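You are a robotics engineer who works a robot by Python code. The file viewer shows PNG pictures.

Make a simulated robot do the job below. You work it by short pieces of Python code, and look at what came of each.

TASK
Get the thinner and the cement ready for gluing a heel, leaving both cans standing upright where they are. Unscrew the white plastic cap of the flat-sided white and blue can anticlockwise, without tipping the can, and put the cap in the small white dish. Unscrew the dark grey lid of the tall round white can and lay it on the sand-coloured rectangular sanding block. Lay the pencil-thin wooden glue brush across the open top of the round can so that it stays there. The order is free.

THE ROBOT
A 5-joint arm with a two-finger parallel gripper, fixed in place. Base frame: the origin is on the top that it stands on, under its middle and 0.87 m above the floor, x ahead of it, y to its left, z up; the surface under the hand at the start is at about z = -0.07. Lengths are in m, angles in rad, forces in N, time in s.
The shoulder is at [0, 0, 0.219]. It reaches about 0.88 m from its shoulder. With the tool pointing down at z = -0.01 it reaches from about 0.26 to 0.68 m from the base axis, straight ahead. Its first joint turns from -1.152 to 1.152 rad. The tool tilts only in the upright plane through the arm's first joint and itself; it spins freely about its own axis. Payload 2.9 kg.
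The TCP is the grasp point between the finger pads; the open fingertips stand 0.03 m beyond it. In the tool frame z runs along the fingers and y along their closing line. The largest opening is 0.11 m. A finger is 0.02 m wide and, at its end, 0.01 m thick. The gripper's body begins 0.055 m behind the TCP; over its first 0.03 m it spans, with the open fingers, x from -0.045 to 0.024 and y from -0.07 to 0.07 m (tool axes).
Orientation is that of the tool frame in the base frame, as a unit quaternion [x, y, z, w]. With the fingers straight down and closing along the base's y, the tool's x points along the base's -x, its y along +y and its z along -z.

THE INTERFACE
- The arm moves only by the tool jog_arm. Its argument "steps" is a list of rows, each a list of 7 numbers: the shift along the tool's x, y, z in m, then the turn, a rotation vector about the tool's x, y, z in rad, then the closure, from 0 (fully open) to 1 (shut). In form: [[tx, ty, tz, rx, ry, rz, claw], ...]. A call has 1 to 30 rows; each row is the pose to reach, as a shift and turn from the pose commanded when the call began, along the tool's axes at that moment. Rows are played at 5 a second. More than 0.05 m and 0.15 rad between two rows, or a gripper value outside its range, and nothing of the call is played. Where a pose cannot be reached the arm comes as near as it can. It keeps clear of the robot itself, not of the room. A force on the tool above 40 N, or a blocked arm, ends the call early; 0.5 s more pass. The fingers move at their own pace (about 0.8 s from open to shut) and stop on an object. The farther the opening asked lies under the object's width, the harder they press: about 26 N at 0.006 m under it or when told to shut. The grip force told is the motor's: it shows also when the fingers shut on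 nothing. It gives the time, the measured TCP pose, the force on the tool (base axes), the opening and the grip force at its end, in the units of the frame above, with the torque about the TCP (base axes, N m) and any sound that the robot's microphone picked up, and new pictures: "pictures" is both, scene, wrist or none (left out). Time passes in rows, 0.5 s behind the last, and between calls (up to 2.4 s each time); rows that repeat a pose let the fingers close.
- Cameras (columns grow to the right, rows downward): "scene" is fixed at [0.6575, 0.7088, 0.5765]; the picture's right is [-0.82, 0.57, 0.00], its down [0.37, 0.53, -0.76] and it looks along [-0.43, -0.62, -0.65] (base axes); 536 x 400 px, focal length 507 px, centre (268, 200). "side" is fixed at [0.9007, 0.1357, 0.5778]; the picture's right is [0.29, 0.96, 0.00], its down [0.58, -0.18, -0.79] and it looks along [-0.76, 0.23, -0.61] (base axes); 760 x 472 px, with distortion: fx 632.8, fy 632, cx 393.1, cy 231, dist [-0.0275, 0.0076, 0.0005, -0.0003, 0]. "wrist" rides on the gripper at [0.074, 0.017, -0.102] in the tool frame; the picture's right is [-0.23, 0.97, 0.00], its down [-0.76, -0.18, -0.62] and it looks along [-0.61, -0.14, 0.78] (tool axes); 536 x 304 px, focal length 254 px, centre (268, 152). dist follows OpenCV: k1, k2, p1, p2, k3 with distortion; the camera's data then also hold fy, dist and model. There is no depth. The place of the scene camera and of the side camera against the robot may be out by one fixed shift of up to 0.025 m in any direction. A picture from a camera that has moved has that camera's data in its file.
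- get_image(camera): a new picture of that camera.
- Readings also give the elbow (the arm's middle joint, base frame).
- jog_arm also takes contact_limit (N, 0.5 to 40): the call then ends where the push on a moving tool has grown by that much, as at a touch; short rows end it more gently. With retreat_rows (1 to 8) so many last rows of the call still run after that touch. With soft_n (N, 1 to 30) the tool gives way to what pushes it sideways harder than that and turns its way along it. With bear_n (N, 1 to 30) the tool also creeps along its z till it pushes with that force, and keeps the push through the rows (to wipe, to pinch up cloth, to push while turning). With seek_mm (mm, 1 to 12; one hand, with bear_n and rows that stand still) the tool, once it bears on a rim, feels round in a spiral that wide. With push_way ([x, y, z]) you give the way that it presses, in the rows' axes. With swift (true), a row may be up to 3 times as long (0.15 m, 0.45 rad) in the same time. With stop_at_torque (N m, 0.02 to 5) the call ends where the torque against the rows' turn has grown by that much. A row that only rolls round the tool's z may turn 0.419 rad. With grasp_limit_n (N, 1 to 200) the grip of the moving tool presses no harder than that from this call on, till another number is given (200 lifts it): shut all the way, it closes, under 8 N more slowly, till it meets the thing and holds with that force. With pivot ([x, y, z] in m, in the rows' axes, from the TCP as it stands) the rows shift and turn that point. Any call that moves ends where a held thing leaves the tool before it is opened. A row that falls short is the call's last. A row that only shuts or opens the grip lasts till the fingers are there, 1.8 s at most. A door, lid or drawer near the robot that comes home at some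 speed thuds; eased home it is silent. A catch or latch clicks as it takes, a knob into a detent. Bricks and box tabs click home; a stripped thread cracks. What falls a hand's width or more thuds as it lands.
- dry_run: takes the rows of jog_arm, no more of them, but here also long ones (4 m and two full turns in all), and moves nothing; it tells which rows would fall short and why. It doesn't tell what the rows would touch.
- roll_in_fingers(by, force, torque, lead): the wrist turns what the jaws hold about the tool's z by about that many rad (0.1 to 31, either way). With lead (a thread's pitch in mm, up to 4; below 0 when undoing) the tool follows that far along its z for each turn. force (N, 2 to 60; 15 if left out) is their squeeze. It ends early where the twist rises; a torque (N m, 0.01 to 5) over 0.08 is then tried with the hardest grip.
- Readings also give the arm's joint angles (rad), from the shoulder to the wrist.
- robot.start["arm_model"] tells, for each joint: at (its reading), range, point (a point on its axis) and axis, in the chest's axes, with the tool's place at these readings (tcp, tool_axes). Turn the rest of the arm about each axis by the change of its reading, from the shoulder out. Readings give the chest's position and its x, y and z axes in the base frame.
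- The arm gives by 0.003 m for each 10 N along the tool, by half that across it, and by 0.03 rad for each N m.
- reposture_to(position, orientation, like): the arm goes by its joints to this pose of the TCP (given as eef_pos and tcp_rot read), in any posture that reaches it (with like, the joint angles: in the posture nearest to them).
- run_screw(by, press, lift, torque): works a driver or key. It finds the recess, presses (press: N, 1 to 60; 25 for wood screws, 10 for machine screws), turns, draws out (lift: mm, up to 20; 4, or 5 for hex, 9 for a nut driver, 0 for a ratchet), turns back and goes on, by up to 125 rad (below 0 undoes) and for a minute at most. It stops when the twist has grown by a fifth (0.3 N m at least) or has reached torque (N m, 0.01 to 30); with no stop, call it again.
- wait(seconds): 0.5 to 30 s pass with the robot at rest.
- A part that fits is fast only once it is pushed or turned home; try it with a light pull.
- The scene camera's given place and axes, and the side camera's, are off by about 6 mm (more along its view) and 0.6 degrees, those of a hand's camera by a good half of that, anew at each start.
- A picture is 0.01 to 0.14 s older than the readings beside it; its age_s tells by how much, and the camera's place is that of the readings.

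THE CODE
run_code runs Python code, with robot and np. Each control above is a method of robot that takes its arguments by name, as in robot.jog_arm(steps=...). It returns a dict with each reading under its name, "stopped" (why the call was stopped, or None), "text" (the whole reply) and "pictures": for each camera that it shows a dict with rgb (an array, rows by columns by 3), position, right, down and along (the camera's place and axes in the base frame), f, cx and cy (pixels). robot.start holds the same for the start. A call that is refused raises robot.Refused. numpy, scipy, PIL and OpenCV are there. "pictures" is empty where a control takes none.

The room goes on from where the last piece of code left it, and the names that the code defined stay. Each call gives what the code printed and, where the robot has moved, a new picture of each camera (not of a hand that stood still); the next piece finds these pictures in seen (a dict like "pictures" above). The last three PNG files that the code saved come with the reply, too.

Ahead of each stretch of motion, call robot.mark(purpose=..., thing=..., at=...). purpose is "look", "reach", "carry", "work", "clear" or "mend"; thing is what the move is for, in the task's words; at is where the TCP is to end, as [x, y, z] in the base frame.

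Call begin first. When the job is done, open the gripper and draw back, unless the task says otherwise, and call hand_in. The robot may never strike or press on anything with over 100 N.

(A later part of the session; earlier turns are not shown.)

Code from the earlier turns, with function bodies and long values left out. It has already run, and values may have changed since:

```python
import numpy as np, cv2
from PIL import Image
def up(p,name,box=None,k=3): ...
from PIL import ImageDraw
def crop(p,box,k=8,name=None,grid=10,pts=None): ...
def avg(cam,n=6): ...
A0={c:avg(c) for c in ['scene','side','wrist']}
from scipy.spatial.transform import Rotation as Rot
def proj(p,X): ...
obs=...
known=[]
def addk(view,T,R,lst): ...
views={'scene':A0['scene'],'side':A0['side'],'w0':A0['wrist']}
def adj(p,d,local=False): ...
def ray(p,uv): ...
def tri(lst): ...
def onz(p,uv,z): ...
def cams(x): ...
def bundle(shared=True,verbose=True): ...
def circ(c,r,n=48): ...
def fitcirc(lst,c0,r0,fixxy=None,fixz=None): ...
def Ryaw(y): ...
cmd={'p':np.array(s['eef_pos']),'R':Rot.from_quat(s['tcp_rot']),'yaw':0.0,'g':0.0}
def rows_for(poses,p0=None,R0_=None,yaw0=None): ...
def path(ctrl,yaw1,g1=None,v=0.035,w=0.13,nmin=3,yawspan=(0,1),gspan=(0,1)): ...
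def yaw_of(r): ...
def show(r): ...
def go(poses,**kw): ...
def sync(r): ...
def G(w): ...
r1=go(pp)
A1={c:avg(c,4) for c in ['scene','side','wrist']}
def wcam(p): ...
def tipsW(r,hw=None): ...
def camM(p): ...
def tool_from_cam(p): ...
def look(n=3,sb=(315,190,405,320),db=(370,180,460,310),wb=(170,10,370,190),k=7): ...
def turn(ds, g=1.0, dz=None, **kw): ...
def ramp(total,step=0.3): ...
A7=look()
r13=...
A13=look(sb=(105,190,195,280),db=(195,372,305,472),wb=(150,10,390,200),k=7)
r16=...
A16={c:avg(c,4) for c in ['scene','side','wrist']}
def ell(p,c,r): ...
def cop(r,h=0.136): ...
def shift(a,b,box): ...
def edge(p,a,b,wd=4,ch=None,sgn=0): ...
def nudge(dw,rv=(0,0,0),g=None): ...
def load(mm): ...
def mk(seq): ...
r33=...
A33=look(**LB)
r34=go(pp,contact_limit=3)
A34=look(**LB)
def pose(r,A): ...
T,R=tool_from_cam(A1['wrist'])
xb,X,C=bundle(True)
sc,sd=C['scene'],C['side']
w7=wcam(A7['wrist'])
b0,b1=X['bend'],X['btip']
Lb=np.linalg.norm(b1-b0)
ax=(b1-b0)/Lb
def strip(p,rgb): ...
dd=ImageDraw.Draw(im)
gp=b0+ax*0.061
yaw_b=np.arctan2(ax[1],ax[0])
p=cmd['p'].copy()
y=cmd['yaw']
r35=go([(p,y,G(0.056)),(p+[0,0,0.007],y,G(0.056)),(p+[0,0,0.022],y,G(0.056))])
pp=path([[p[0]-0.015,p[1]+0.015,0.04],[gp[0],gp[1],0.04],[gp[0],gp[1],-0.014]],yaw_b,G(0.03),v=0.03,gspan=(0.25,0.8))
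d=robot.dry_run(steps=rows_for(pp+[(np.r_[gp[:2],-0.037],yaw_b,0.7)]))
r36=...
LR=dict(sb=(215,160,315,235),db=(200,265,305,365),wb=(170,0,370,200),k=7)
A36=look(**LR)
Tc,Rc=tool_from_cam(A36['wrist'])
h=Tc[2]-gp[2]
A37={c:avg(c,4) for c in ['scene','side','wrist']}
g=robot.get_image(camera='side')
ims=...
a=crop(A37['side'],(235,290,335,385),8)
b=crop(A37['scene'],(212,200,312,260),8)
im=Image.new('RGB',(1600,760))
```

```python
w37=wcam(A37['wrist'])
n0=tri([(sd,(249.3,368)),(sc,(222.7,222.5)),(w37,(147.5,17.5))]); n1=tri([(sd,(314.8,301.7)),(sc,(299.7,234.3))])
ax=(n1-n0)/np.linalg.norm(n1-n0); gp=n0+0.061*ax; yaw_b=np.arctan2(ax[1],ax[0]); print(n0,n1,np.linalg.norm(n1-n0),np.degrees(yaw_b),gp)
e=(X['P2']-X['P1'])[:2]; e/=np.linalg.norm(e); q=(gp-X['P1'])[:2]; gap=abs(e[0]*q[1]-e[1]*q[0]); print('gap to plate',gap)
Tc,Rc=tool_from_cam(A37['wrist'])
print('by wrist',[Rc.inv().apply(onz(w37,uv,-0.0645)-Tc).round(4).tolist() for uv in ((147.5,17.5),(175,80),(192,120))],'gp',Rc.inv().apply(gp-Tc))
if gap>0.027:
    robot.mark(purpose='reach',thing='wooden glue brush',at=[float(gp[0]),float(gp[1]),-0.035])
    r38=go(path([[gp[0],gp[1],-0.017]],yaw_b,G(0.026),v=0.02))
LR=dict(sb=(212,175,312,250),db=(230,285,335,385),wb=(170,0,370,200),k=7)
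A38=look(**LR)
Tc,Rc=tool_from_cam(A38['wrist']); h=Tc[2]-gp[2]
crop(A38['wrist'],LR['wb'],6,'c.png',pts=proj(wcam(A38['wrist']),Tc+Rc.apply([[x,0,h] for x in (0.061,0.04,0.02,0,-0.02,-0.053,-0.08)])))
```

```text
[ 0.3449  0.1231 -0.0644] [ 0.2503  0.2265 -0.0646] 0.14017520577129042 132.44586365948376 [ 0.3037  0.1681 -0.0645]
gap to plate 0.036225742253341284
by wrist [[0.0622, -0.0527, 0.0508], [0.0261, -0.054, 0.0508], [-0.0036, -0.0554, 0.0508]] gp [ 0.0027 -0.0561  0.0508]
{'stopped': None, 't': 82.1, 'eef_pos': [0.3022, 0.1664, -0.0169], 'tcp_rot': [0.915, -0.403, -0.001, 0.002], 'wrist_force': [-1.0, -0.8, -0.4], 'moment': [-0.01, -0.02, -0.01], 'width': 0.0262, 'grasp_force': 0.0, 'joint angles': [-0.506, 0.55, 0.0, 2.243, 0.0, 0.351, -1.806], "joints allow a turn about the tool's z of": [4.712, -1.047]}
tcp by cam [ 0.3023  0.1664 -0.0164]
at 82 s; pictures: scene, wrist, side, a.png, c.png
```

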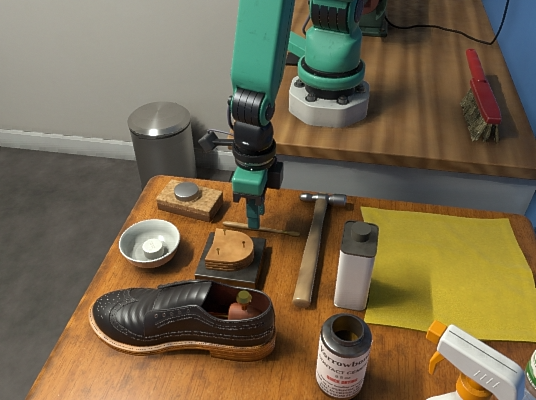

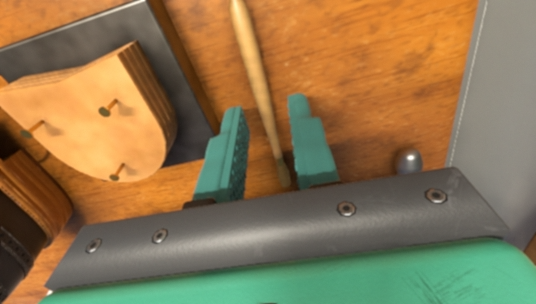

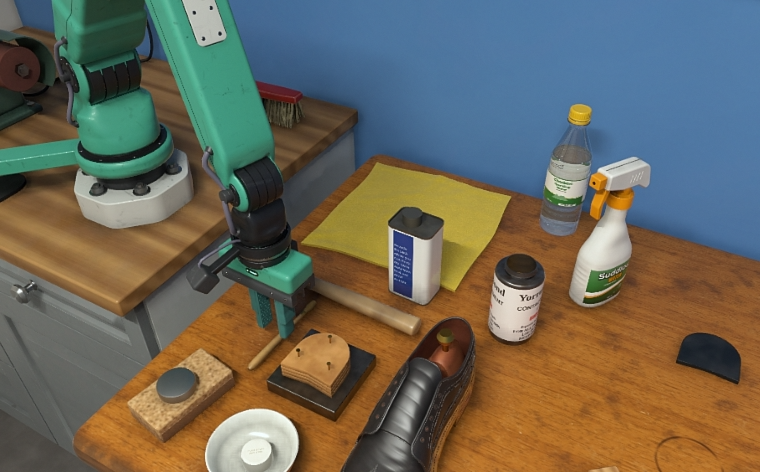

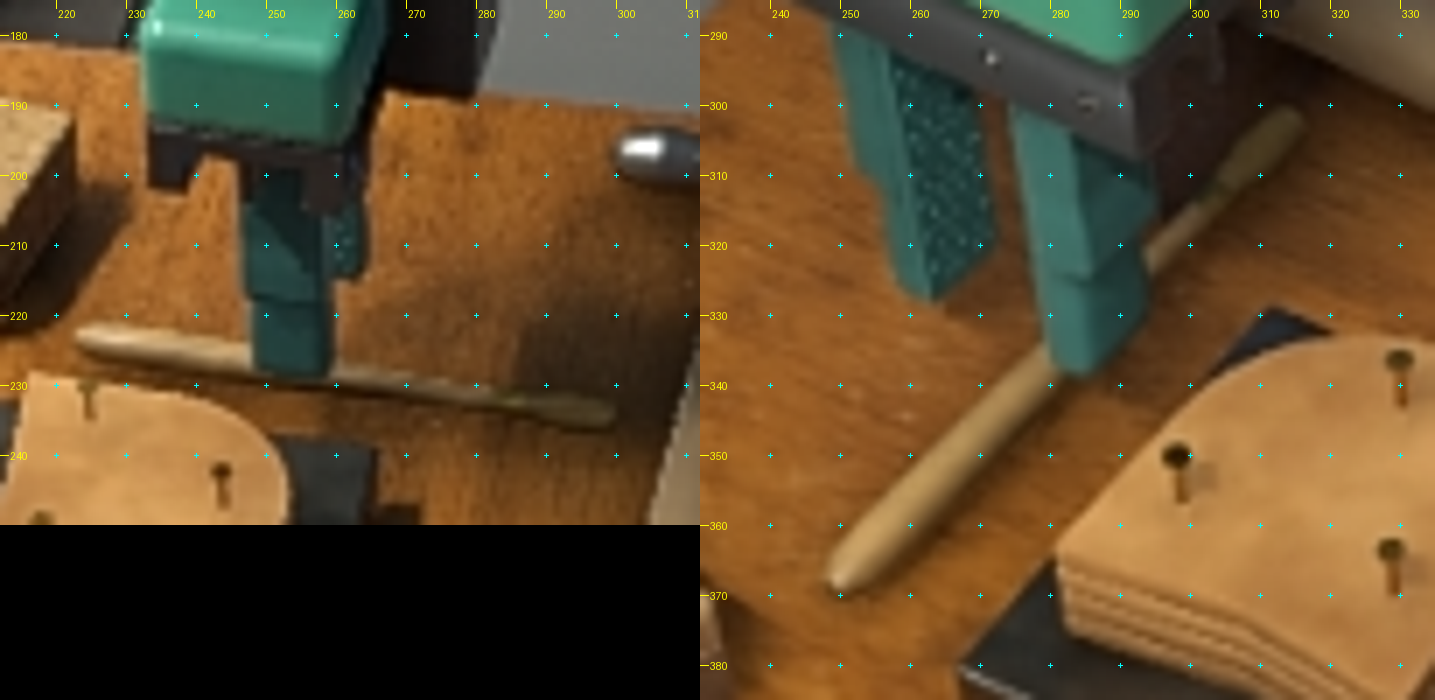

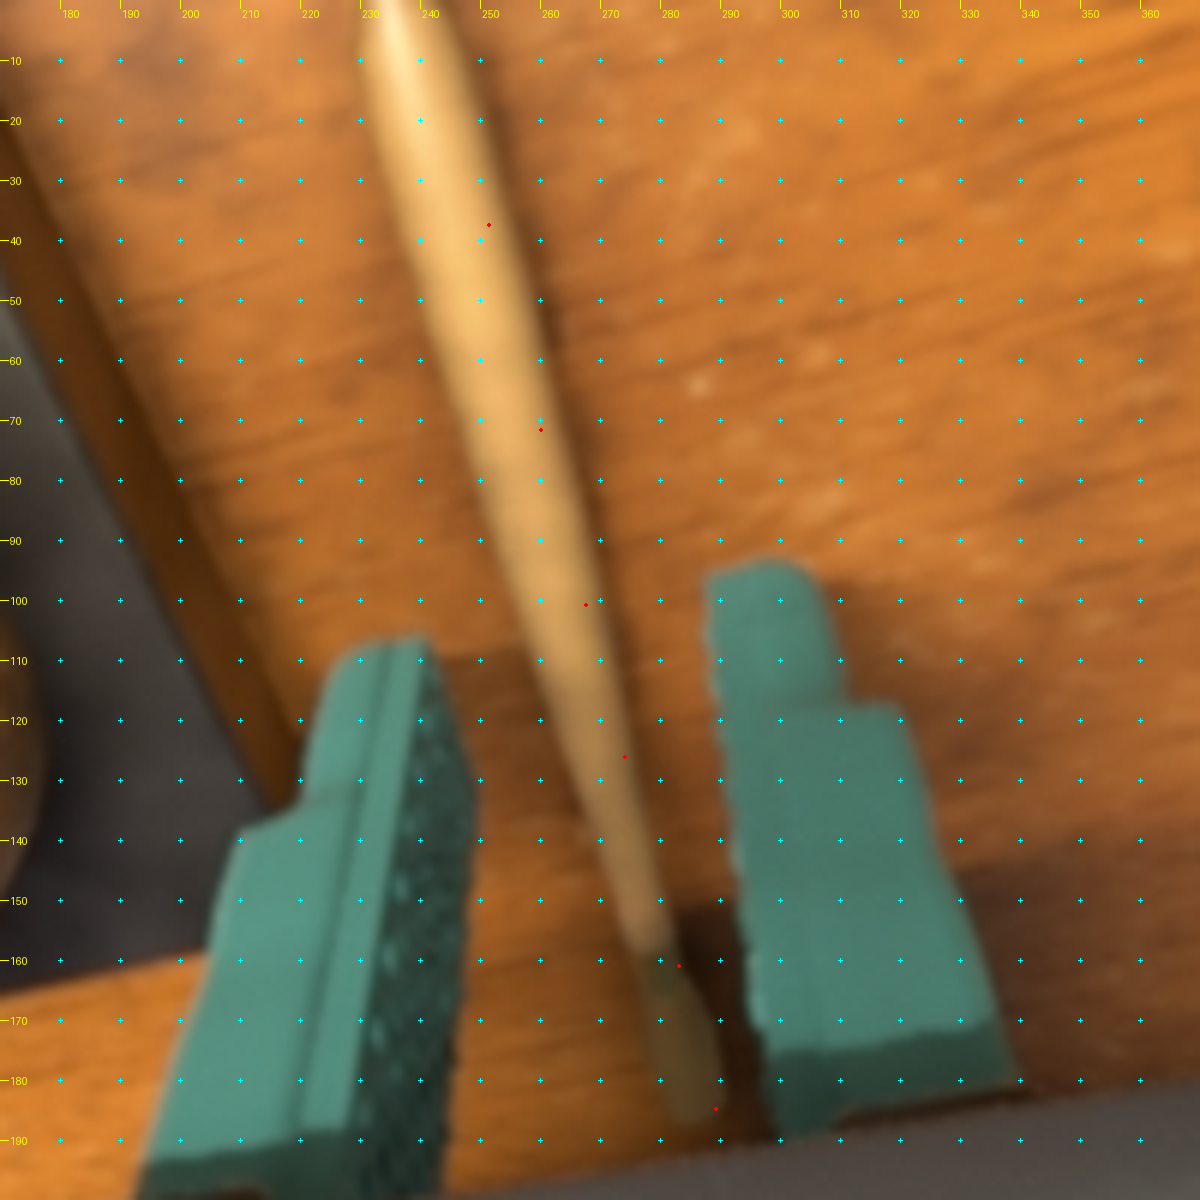

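```python
p=cmd['p'].copy(); o=cmd['R'].apply([0,-0.0022,0]); y=cmd['yaw']; g0=cmd['g']
pp=[(p+o*f+[0,0,-d],y,g0) for f,d in ((0.6,0.004),(1,0.009),(1,0.014),(1,0.017),(1,0.0188))]
r39=go(pp,contact_limit=3)
w=robot.get_image(camera='wrist')['pictures']['wrist']; crop(w,LR['wb'],4,'b.png')
r40=turn([0],g=1.0,dz=[0.0012 if r39['stopped'] else 0],grasp_limit_n=12)
A40=look(**LR)
```

```text
{'stopped': None, 't': 83.5, 'eef_pos': [0.3044, 0.1704, -0.0343], 'tcp_rot': [0.915, -0.403, 0.0, 0.001], 'wrist_force': [-0.6, -1.6, -0.1], 'moment': [0.01, -0.03, -0.03], 'width': 0.0262, 'grasp_force': 0.1, 'joint angles': [-0.51, 0.609, 0.0, 2.227, 0.0, 0.307, -1.803], "joints allow a turn about the tool's z of": [4.712, -1.047]}
{'stopped': None, 't': 84.8, 'eef_pos': [0.3043, 0.1703, -0.0344], 'tcp_rot': [0.915, -0.403, 0.0, 0.001], 'wrist_force': [-0.3, 0.9, -0.2], 'mean force': [-0.05, 0.01, -0.08], 'moment': [0.02, 0.03, -0.01], 'width': 0.0102, 'grasp_force': 12.4, 'joint angles': [-0.51, 0.609, 0.0, 2.227, 0.0, 0.307, -1.803], "joints allow a turn about the tool's z of": [4.712, -1.047]}
tcp by cam [ 0.3036  0.1697 -0.0354]
at 85 s; pictures: scene, wrist, side, b.png, a.png, c.png
```

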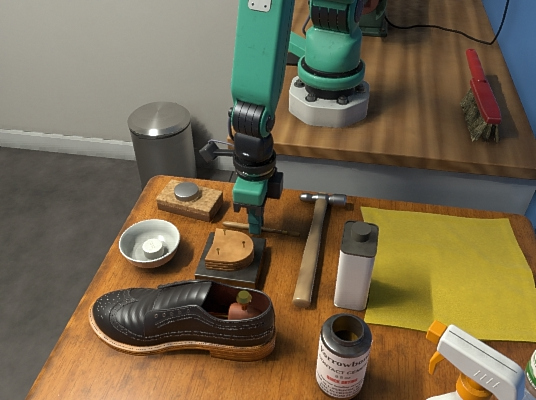

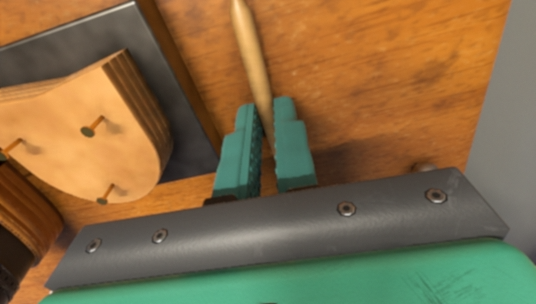

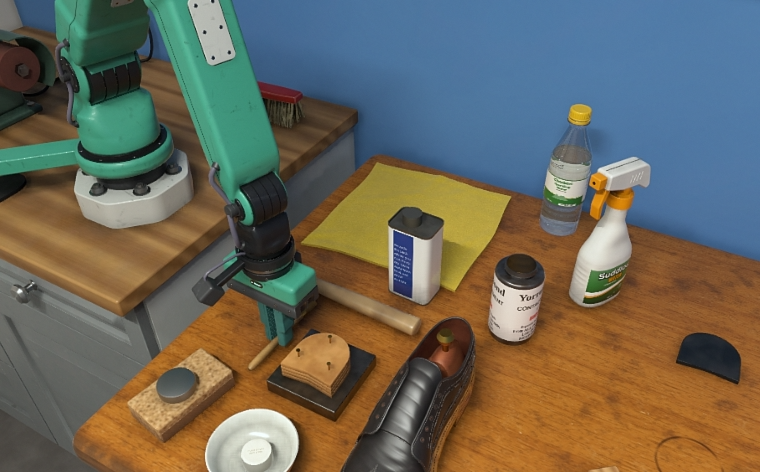

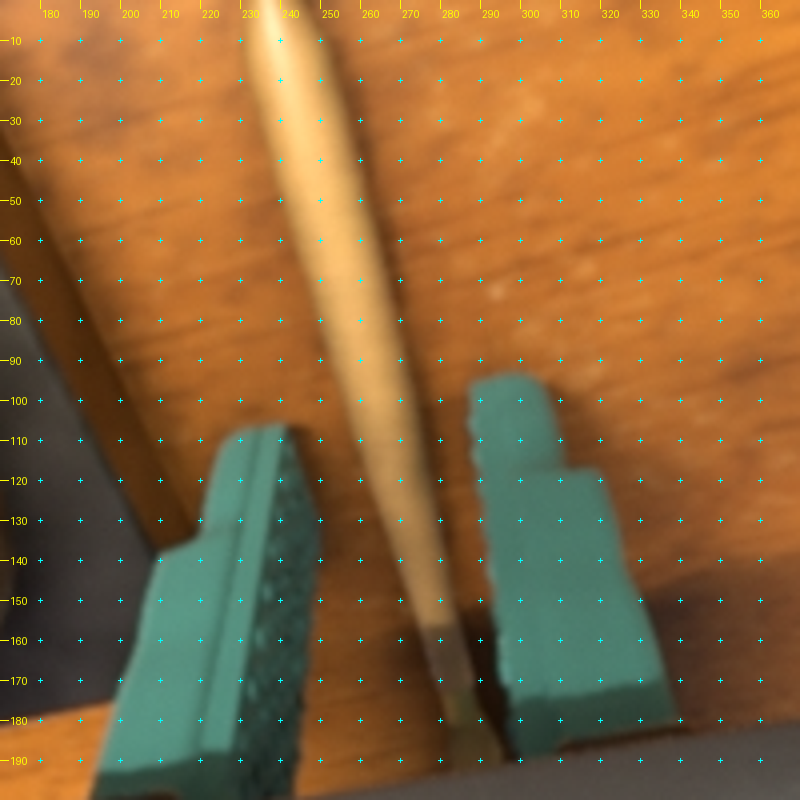

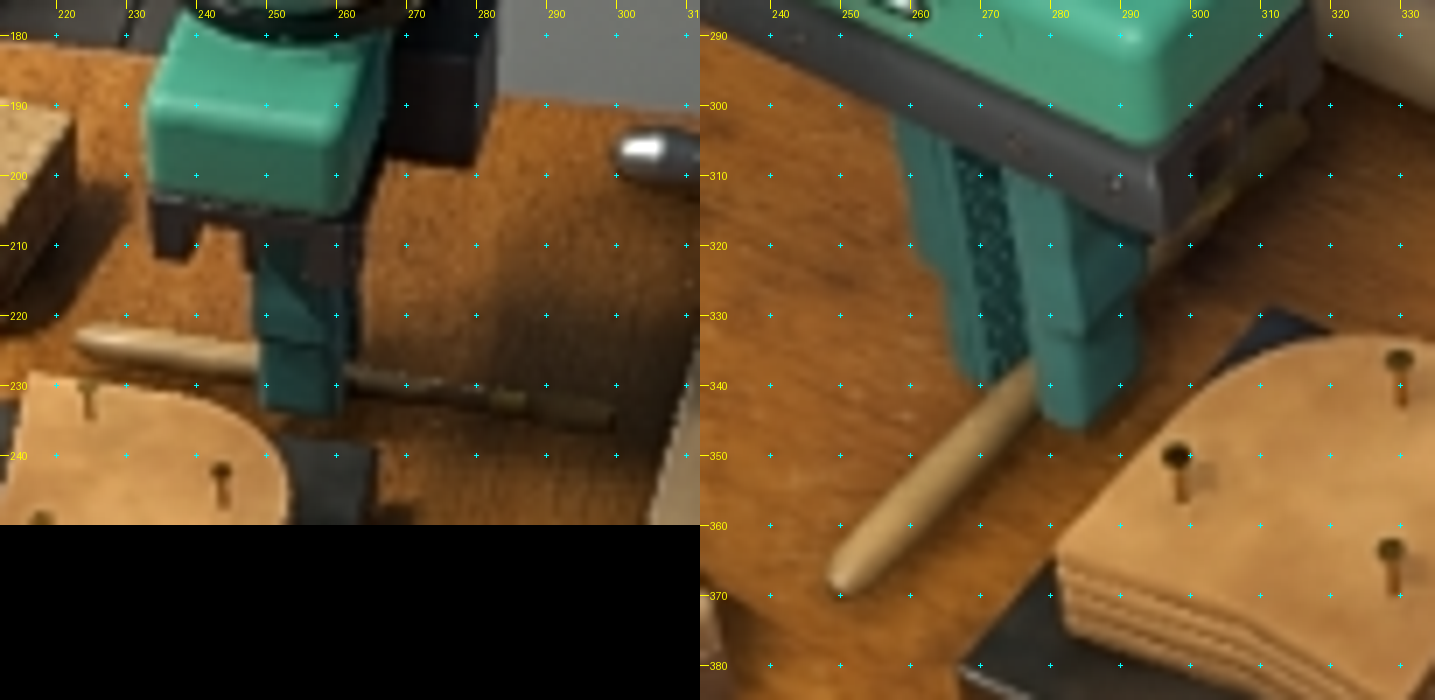

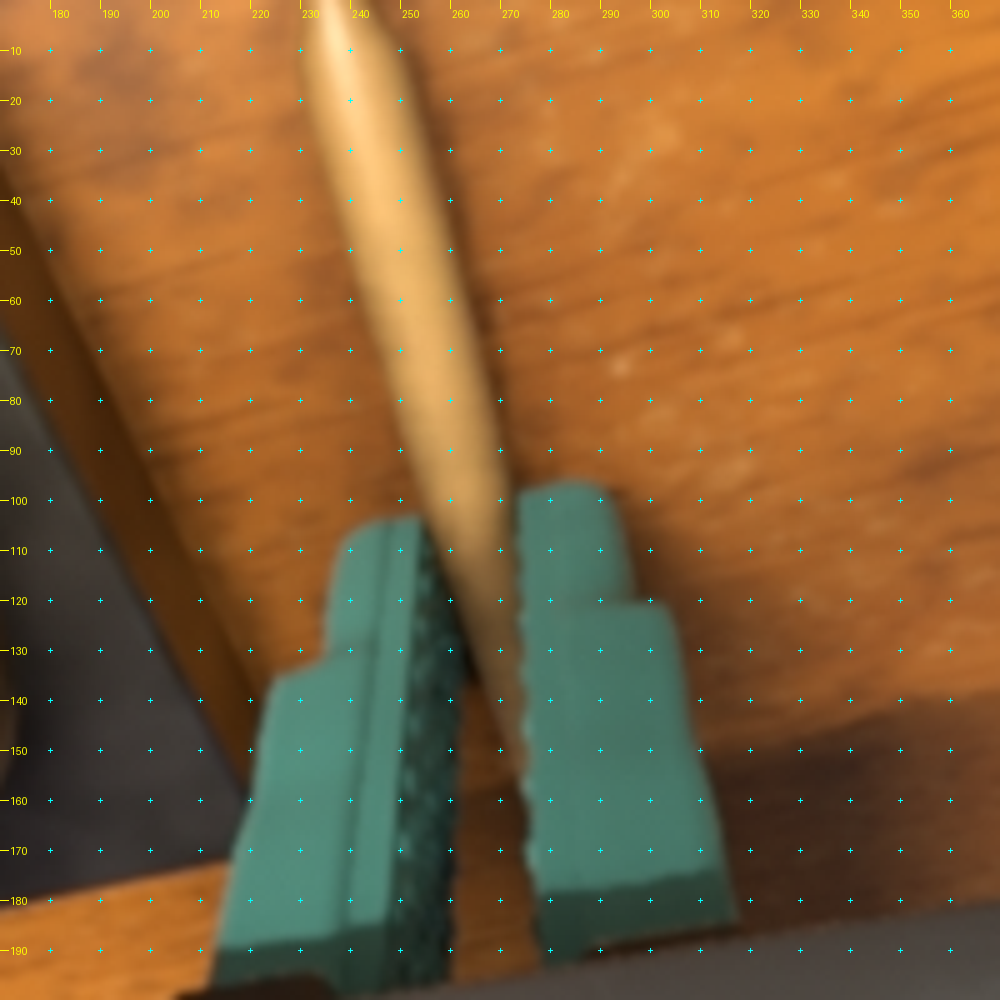

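```python
a=crop(A38['scene'],(318,308,378,363),12,grid=5).point(lambda v:min(255,int(255*(v/255)**0.65))); b=crop(A38['side'],(490,245,550,300),12,grid=5).point(lambda v:min(255,int(255*(v/255)**0.65)))
im=Image.new('RGB',(1440,660)); im.paste(a,(0,0)); im.paste(b,(720,0)); im.save('b.png')
neck=np.array([0.3733,0.4748]); yaw_c=2.62
robot.mark(purpose='carry',thing='wooden glue brush, across the open top of the round can',at=[*map(float,neck),0.083])
cmd['p']=pp[-1][0].copy(); cmd['yaw']=yaw_b; cmd['R']=Ryaw(yaw_b); p=cmd['p'].copy()
pp=path([[p[0],p[1],0.03],[p[0]+0.015,p[1]+0.04,0.15],[neck[0],neck[1]-0.01,0.145],[*neck,0.096]],yaw_c,v=0.032,yawspan=(0.25,0.9))
print(np.array([q[0] for q in pp])); d=robot.dry_run(steps=rows_for(pp));print(len(pp),d['text'])
if 'every row' in d['text']: r41=go(pp)
LC=dict(sb=(280,270,430,380),db=(460,195,590,320),wb=(170,0,370,190),k=6)
A41=look(**LC)
```

```text
[[ 0.3054  0.1696 -0.0314]
 [ 0.3055  0.1699 -0.0181]
 [ 0.3061  0.1715  0.004 ]
 [ 0.3076  0.1755  0.034 ]
 [ 0.3101  0.1822  0.0651]
 [ 0.3136  0.1916  0.0954]
 [ 0.3189  0.2107  0.12  ]
 [ 0.3254  0.238   0.135 ]
 [ 0.3322  0.2681  0.143 ]
 [ 0.3388  0.2991  0.1467]
 [ 0.3454  0.3303  0.1476]
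 [ 0.3519  0.3615  0.1465]
 [ 0.3582  0.3926  0.1435]
 [ 0.3643  0.4233  0.1373]
 [ 0.3696  0.4509  0.1261]
 [ 0.3725  0.4675  0.112 ]
 [ 0.3732  0.4737  0.1003]
 [ 0.3733  0.4748  0.096 ]]
18 every row is in reach
{'stopped': None, 't': 88.9, 'eef_pos': [0.3718, 0.4734, 0.0949], 'tcp_rot': [0.967, -0.256, -0.001, 0.002], 'wrist_force': [0.4, -0.2, 0.1], 'moment': [-0.03, 0.04, -0.02], 'width': 0.0102, 'grasp_force': 11.9, 'joint angles': [-0.906, 0.888, 0.0, 1.11, 0.0, 1.147, -1.717], "joints allow a turn about the tool's z of": [4.712, -1.222]}
tcp by cam [0.3723 0.4724 0.0942]
at 89 s; pictures: scene, wrist, side, b.png, a.png, c.png
```

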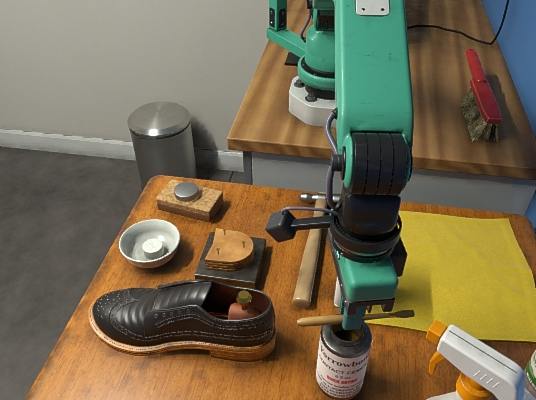

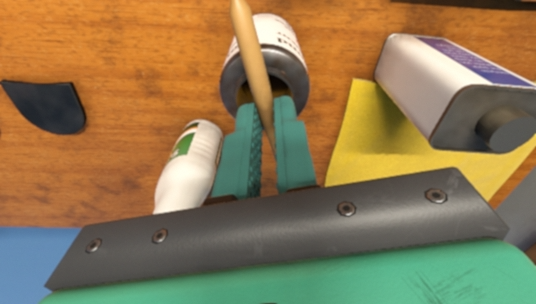

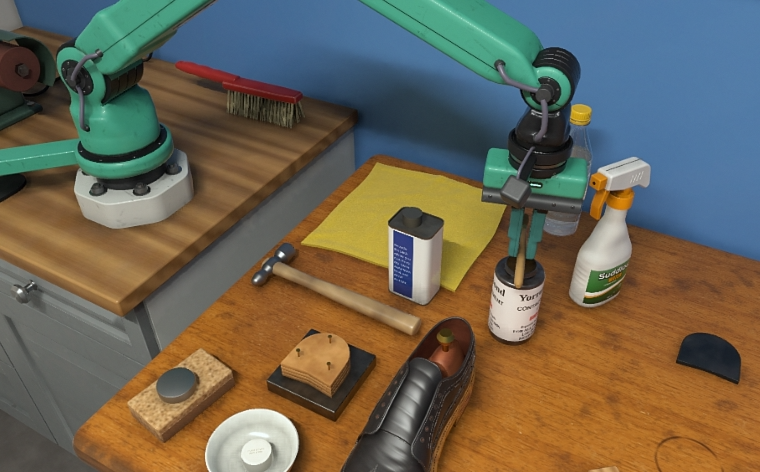

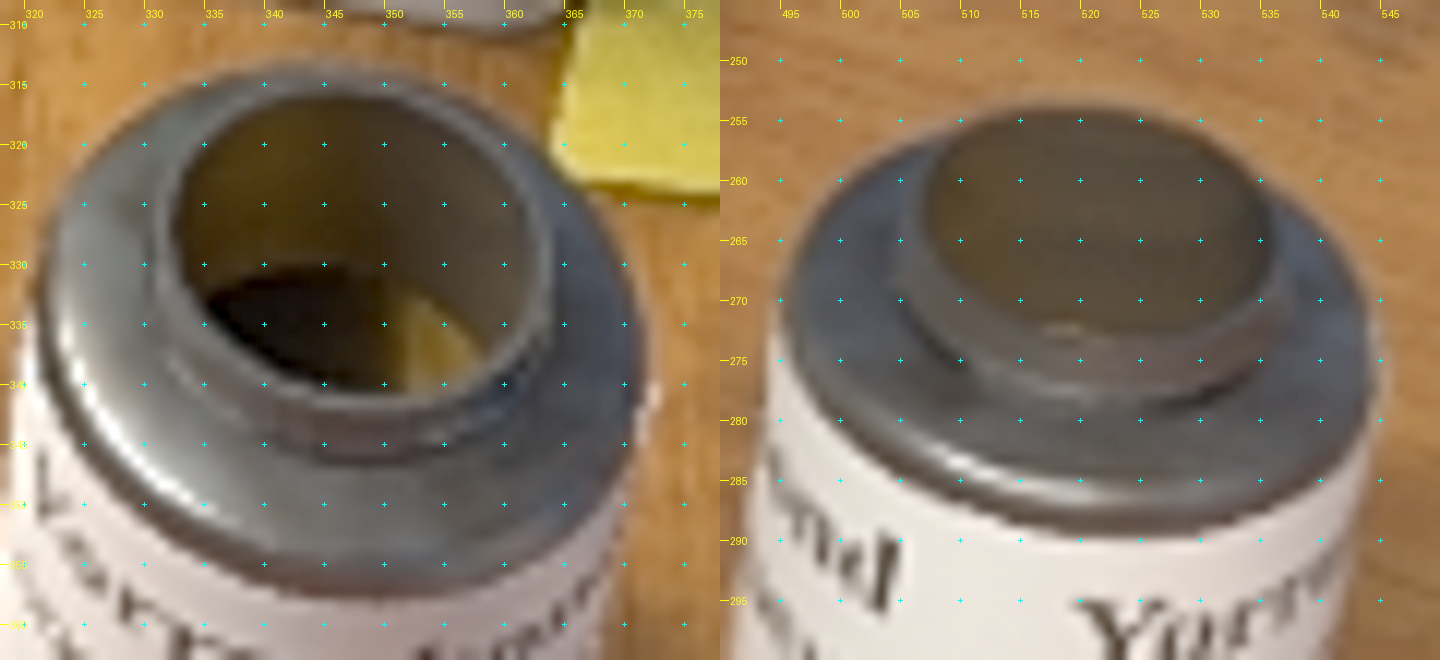

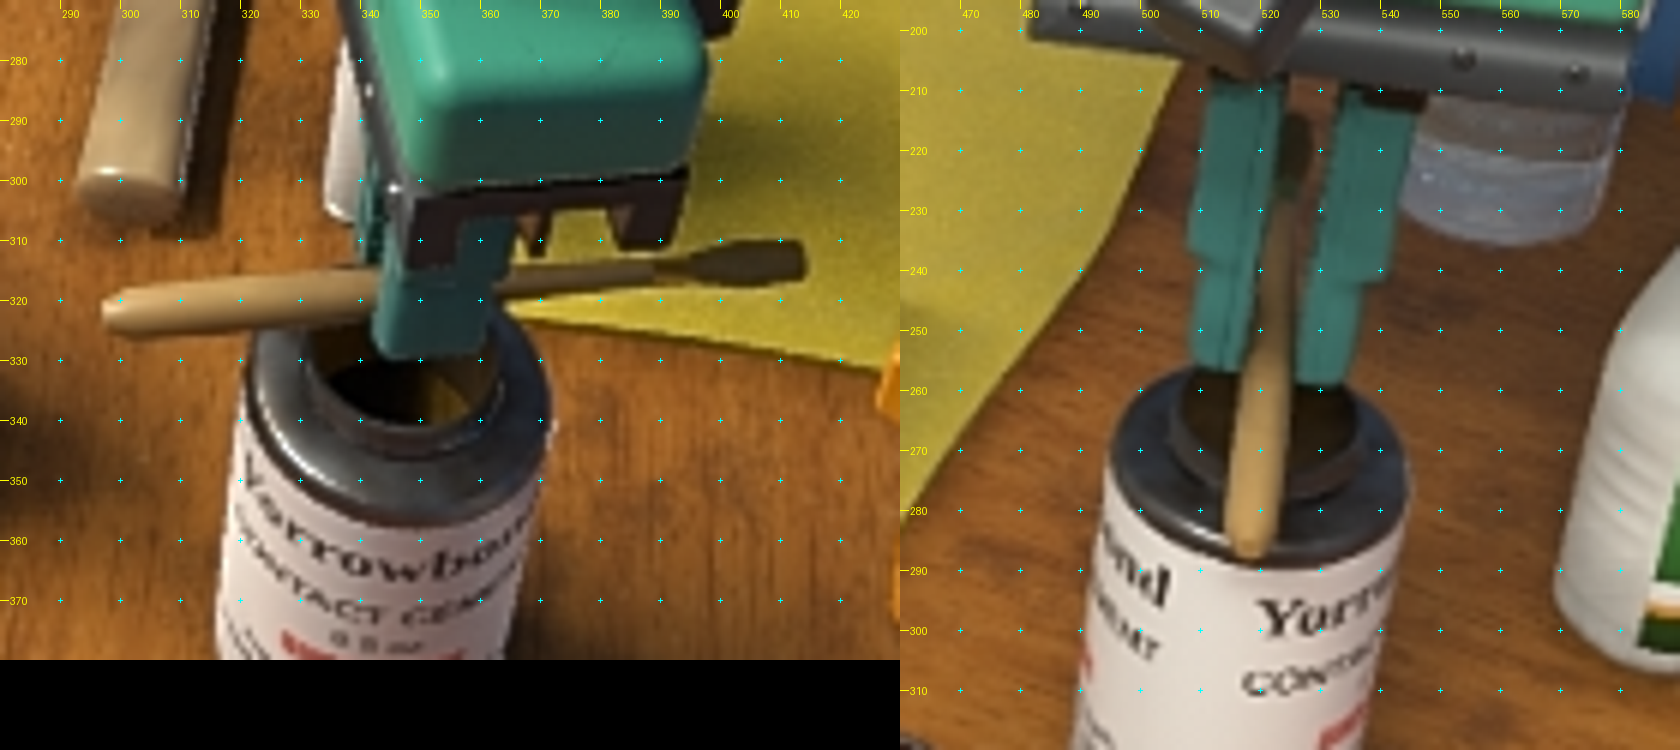

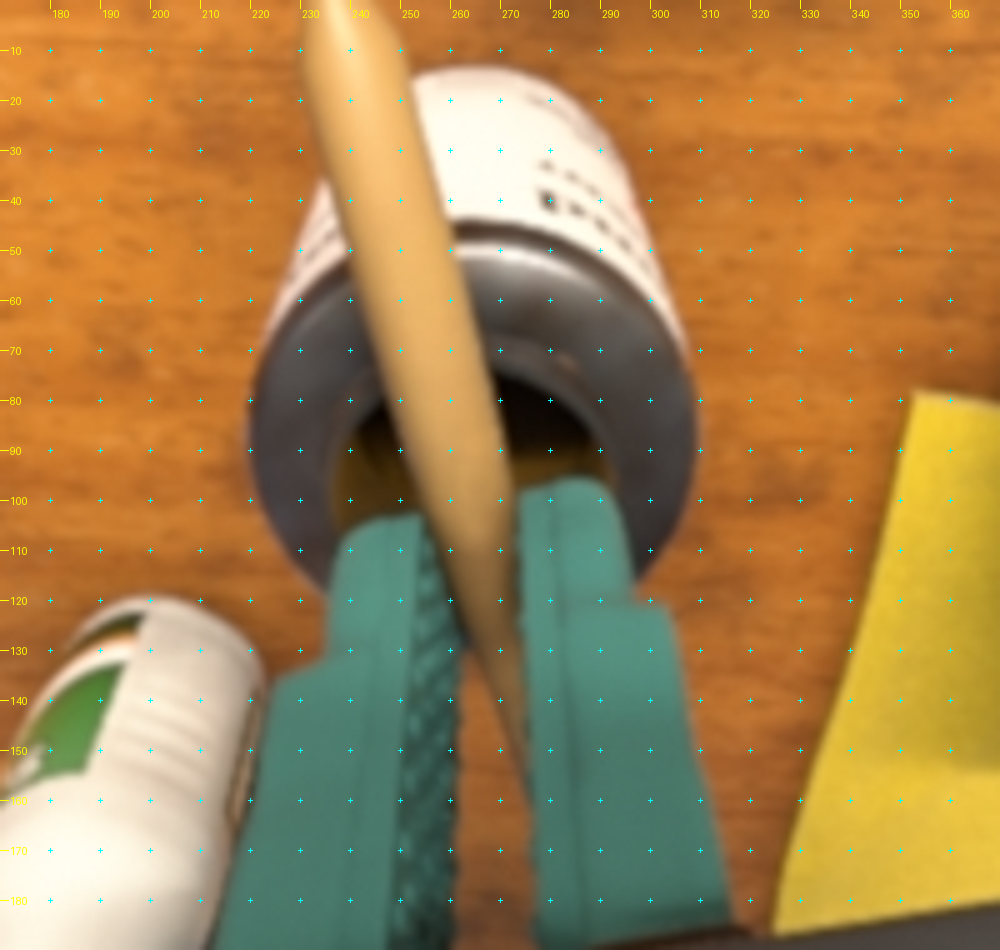

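```python
m=tri([(sc,(347.5,328.4)),(sd,(521.3,263.6))]); print('mouth',m, fitcirc([(sc,[(331.8,327),(363.2,330),(346,315.4),(349,341.5)]),(sd,[(506.2,262),(536.7,265),(520,253.8),(522,273.5)])],m,0.018))
e0=tri([(sc,(297.7,322)),(sd,(518,286))]); e1=tri([(sc,(413.7,313.3)),(sd,(524.7,216))]); a_=(e1-e0)/np.linalg.norm(e1-e0)
print(e0,e1,np.linalg.norm(e1-e0),a_)
bp=e0+0.061*a_; print('balance point',bp,'to mouth (tool)',cmd['R'].inv().apply(m-bp))
Tc,Rc=tool_from_cam(A41['wrist']); w=wcam(A41['wrist'])
c,e=fitcirc([(w,[(219.3,86),(309.5,86),(265,43.5),(296,56),(227,109),(303,108)])],m-[0,0,0.015],0.031,fixz=m[2]-0.0145); print(c,e,Rc.inv().apply(c[:3]-Tc))
```

```text
mouth [0.3737 0.4753 0.0472] (array([0.3738, 0.4752, 0.0476, 0.0189]), np.float64(0.1931054083343063))
[0.4261 0.4433 0.0649] [0.3026 0.5123 0.0631] 0.14139521996465512 [-0.8728  0.4879 -0.0125]
balance point [0.3728 0.4731 0.0641] to mouth (tool) [-0.0004 -0.0023  0.0169]
[0.3745 0.4731 0.0327 0.031 ] 0.08427398689459312 [ 0.0016 -0.0019  0.0615]
at 89 s; pictures: none, as the robot has not moved
```

```python
p=cmd['p'].copy(); o=cmd['R'].apply([0.0,-0.0018,0]); y=cmd['yaw']
pp=[(p+o*f+[0,0,-d],y,1.0) for f,d in ((0.6,0.003),(1,0.007),(1,0.0095),(1,0.011),(1,0.0122),(1,0.0134),(1,0.0146),(1,0.0158),(1,0.017))]
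r42=go(pp,contact_limit=2)
A42=look(**LC)
```

```text
{'stopped': "stopped in row 8: the force on the tool changed by as much as was asked; the commanded pose now lies on the row's line, as far along as the tool got", 't': 91.0, 'eef_pos': [0.3734, 0.4758, 0.0841], 'tcp_rot': [0.966, -0.257, -0.001, 0.002], 'wrist_force': [0.0, 0.5, 0.4], 'moment': [0.01, 0.04, -0.01], 'width': 0.0102, 'grasp_force': 12.3, 'joint angles': [-0.906, 0.911, 0.0, 1.103, 0.0, 1.129, -1.716], "joints allow a turn about the tool's z of": [4.712, -1.222], 'stopped in row 8': "the force on the tool changed by as much as was asked; the commanded pose now lies on the row's line, as far along as the tool got"}
tcp by cam [0.3736 0.4766 0.084 ]
at 91 s; pictures: scene, wrist, side, a.png, c.png
```

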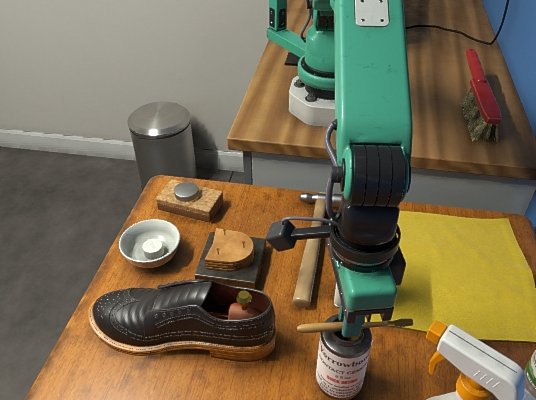

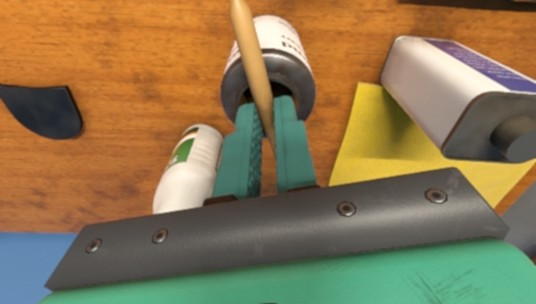

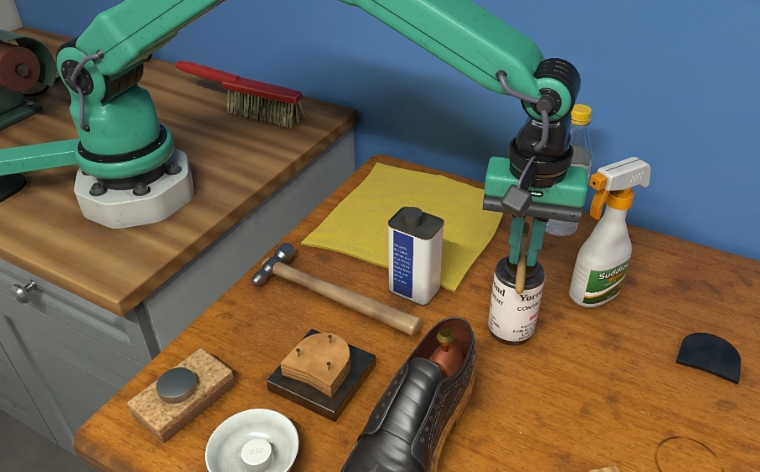

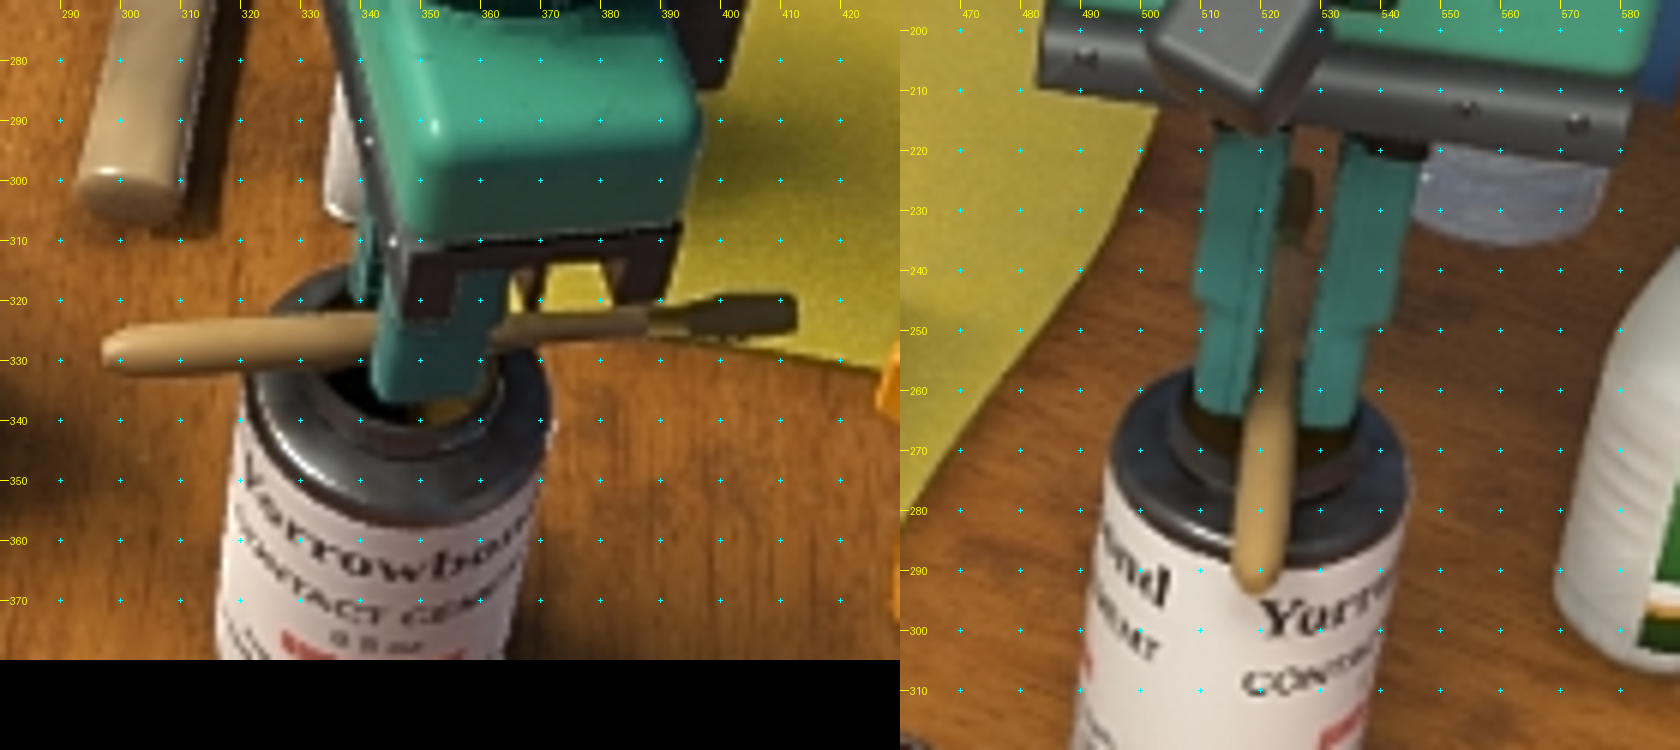

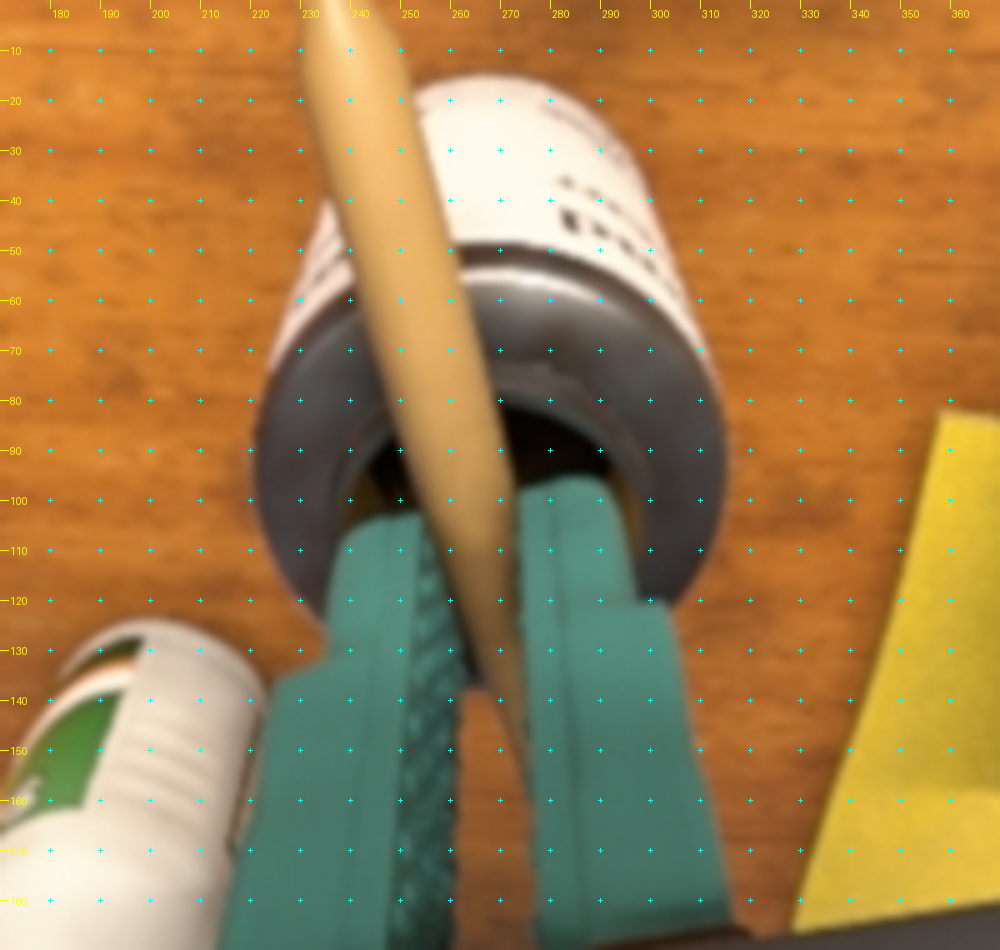

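```python
e0=tri([(sc,(297.5,328.8)),(sd,(519,293))]); e1=tri([(sc,(412.5,322)),(sd,(526,224))]); a_=(e1-e0)/np.linalg.norm(e1-e0)
bp=e0+0.061*a_; dm=cmd['R'].inv().apply(m-bp); print(dm)
if dm[2]<0.0072:
    robot.mark(purpose='clear',thing='wooden glue brush on the round can',at=[0.3735,0.476,0.084])
    r43=turn([0],g=G(0.017))
A43=look(**LC)
```

```text
[-0.0006  0.0004  0.0054]
{'stopped': None, 't': 91.5, 'eef_pos': [0.3734, 0.4758, 0.084], 'tcp_rot': [0.966, -0.257, -0.001, 0.002], 'wrist_force': [-0.3, 0.0, 0.2], 'mean force': [0.14, -0.03, 0.15], 'moment': [-0.03, -0.01, -0.01], 'width': 0.0172, 'grasp_force': 0.0, 'joint angles': [-0.906, 0.911, 0.0, 1.103, 0.0, 1.129, -1.716], "joints allow a turn about the tool's z of": [4.712, -1.222]}
tcp by cam [0.3736 0.4766 0.0839]
at 92 s; pictures: scene, wrist, side, a.png, c.png
```

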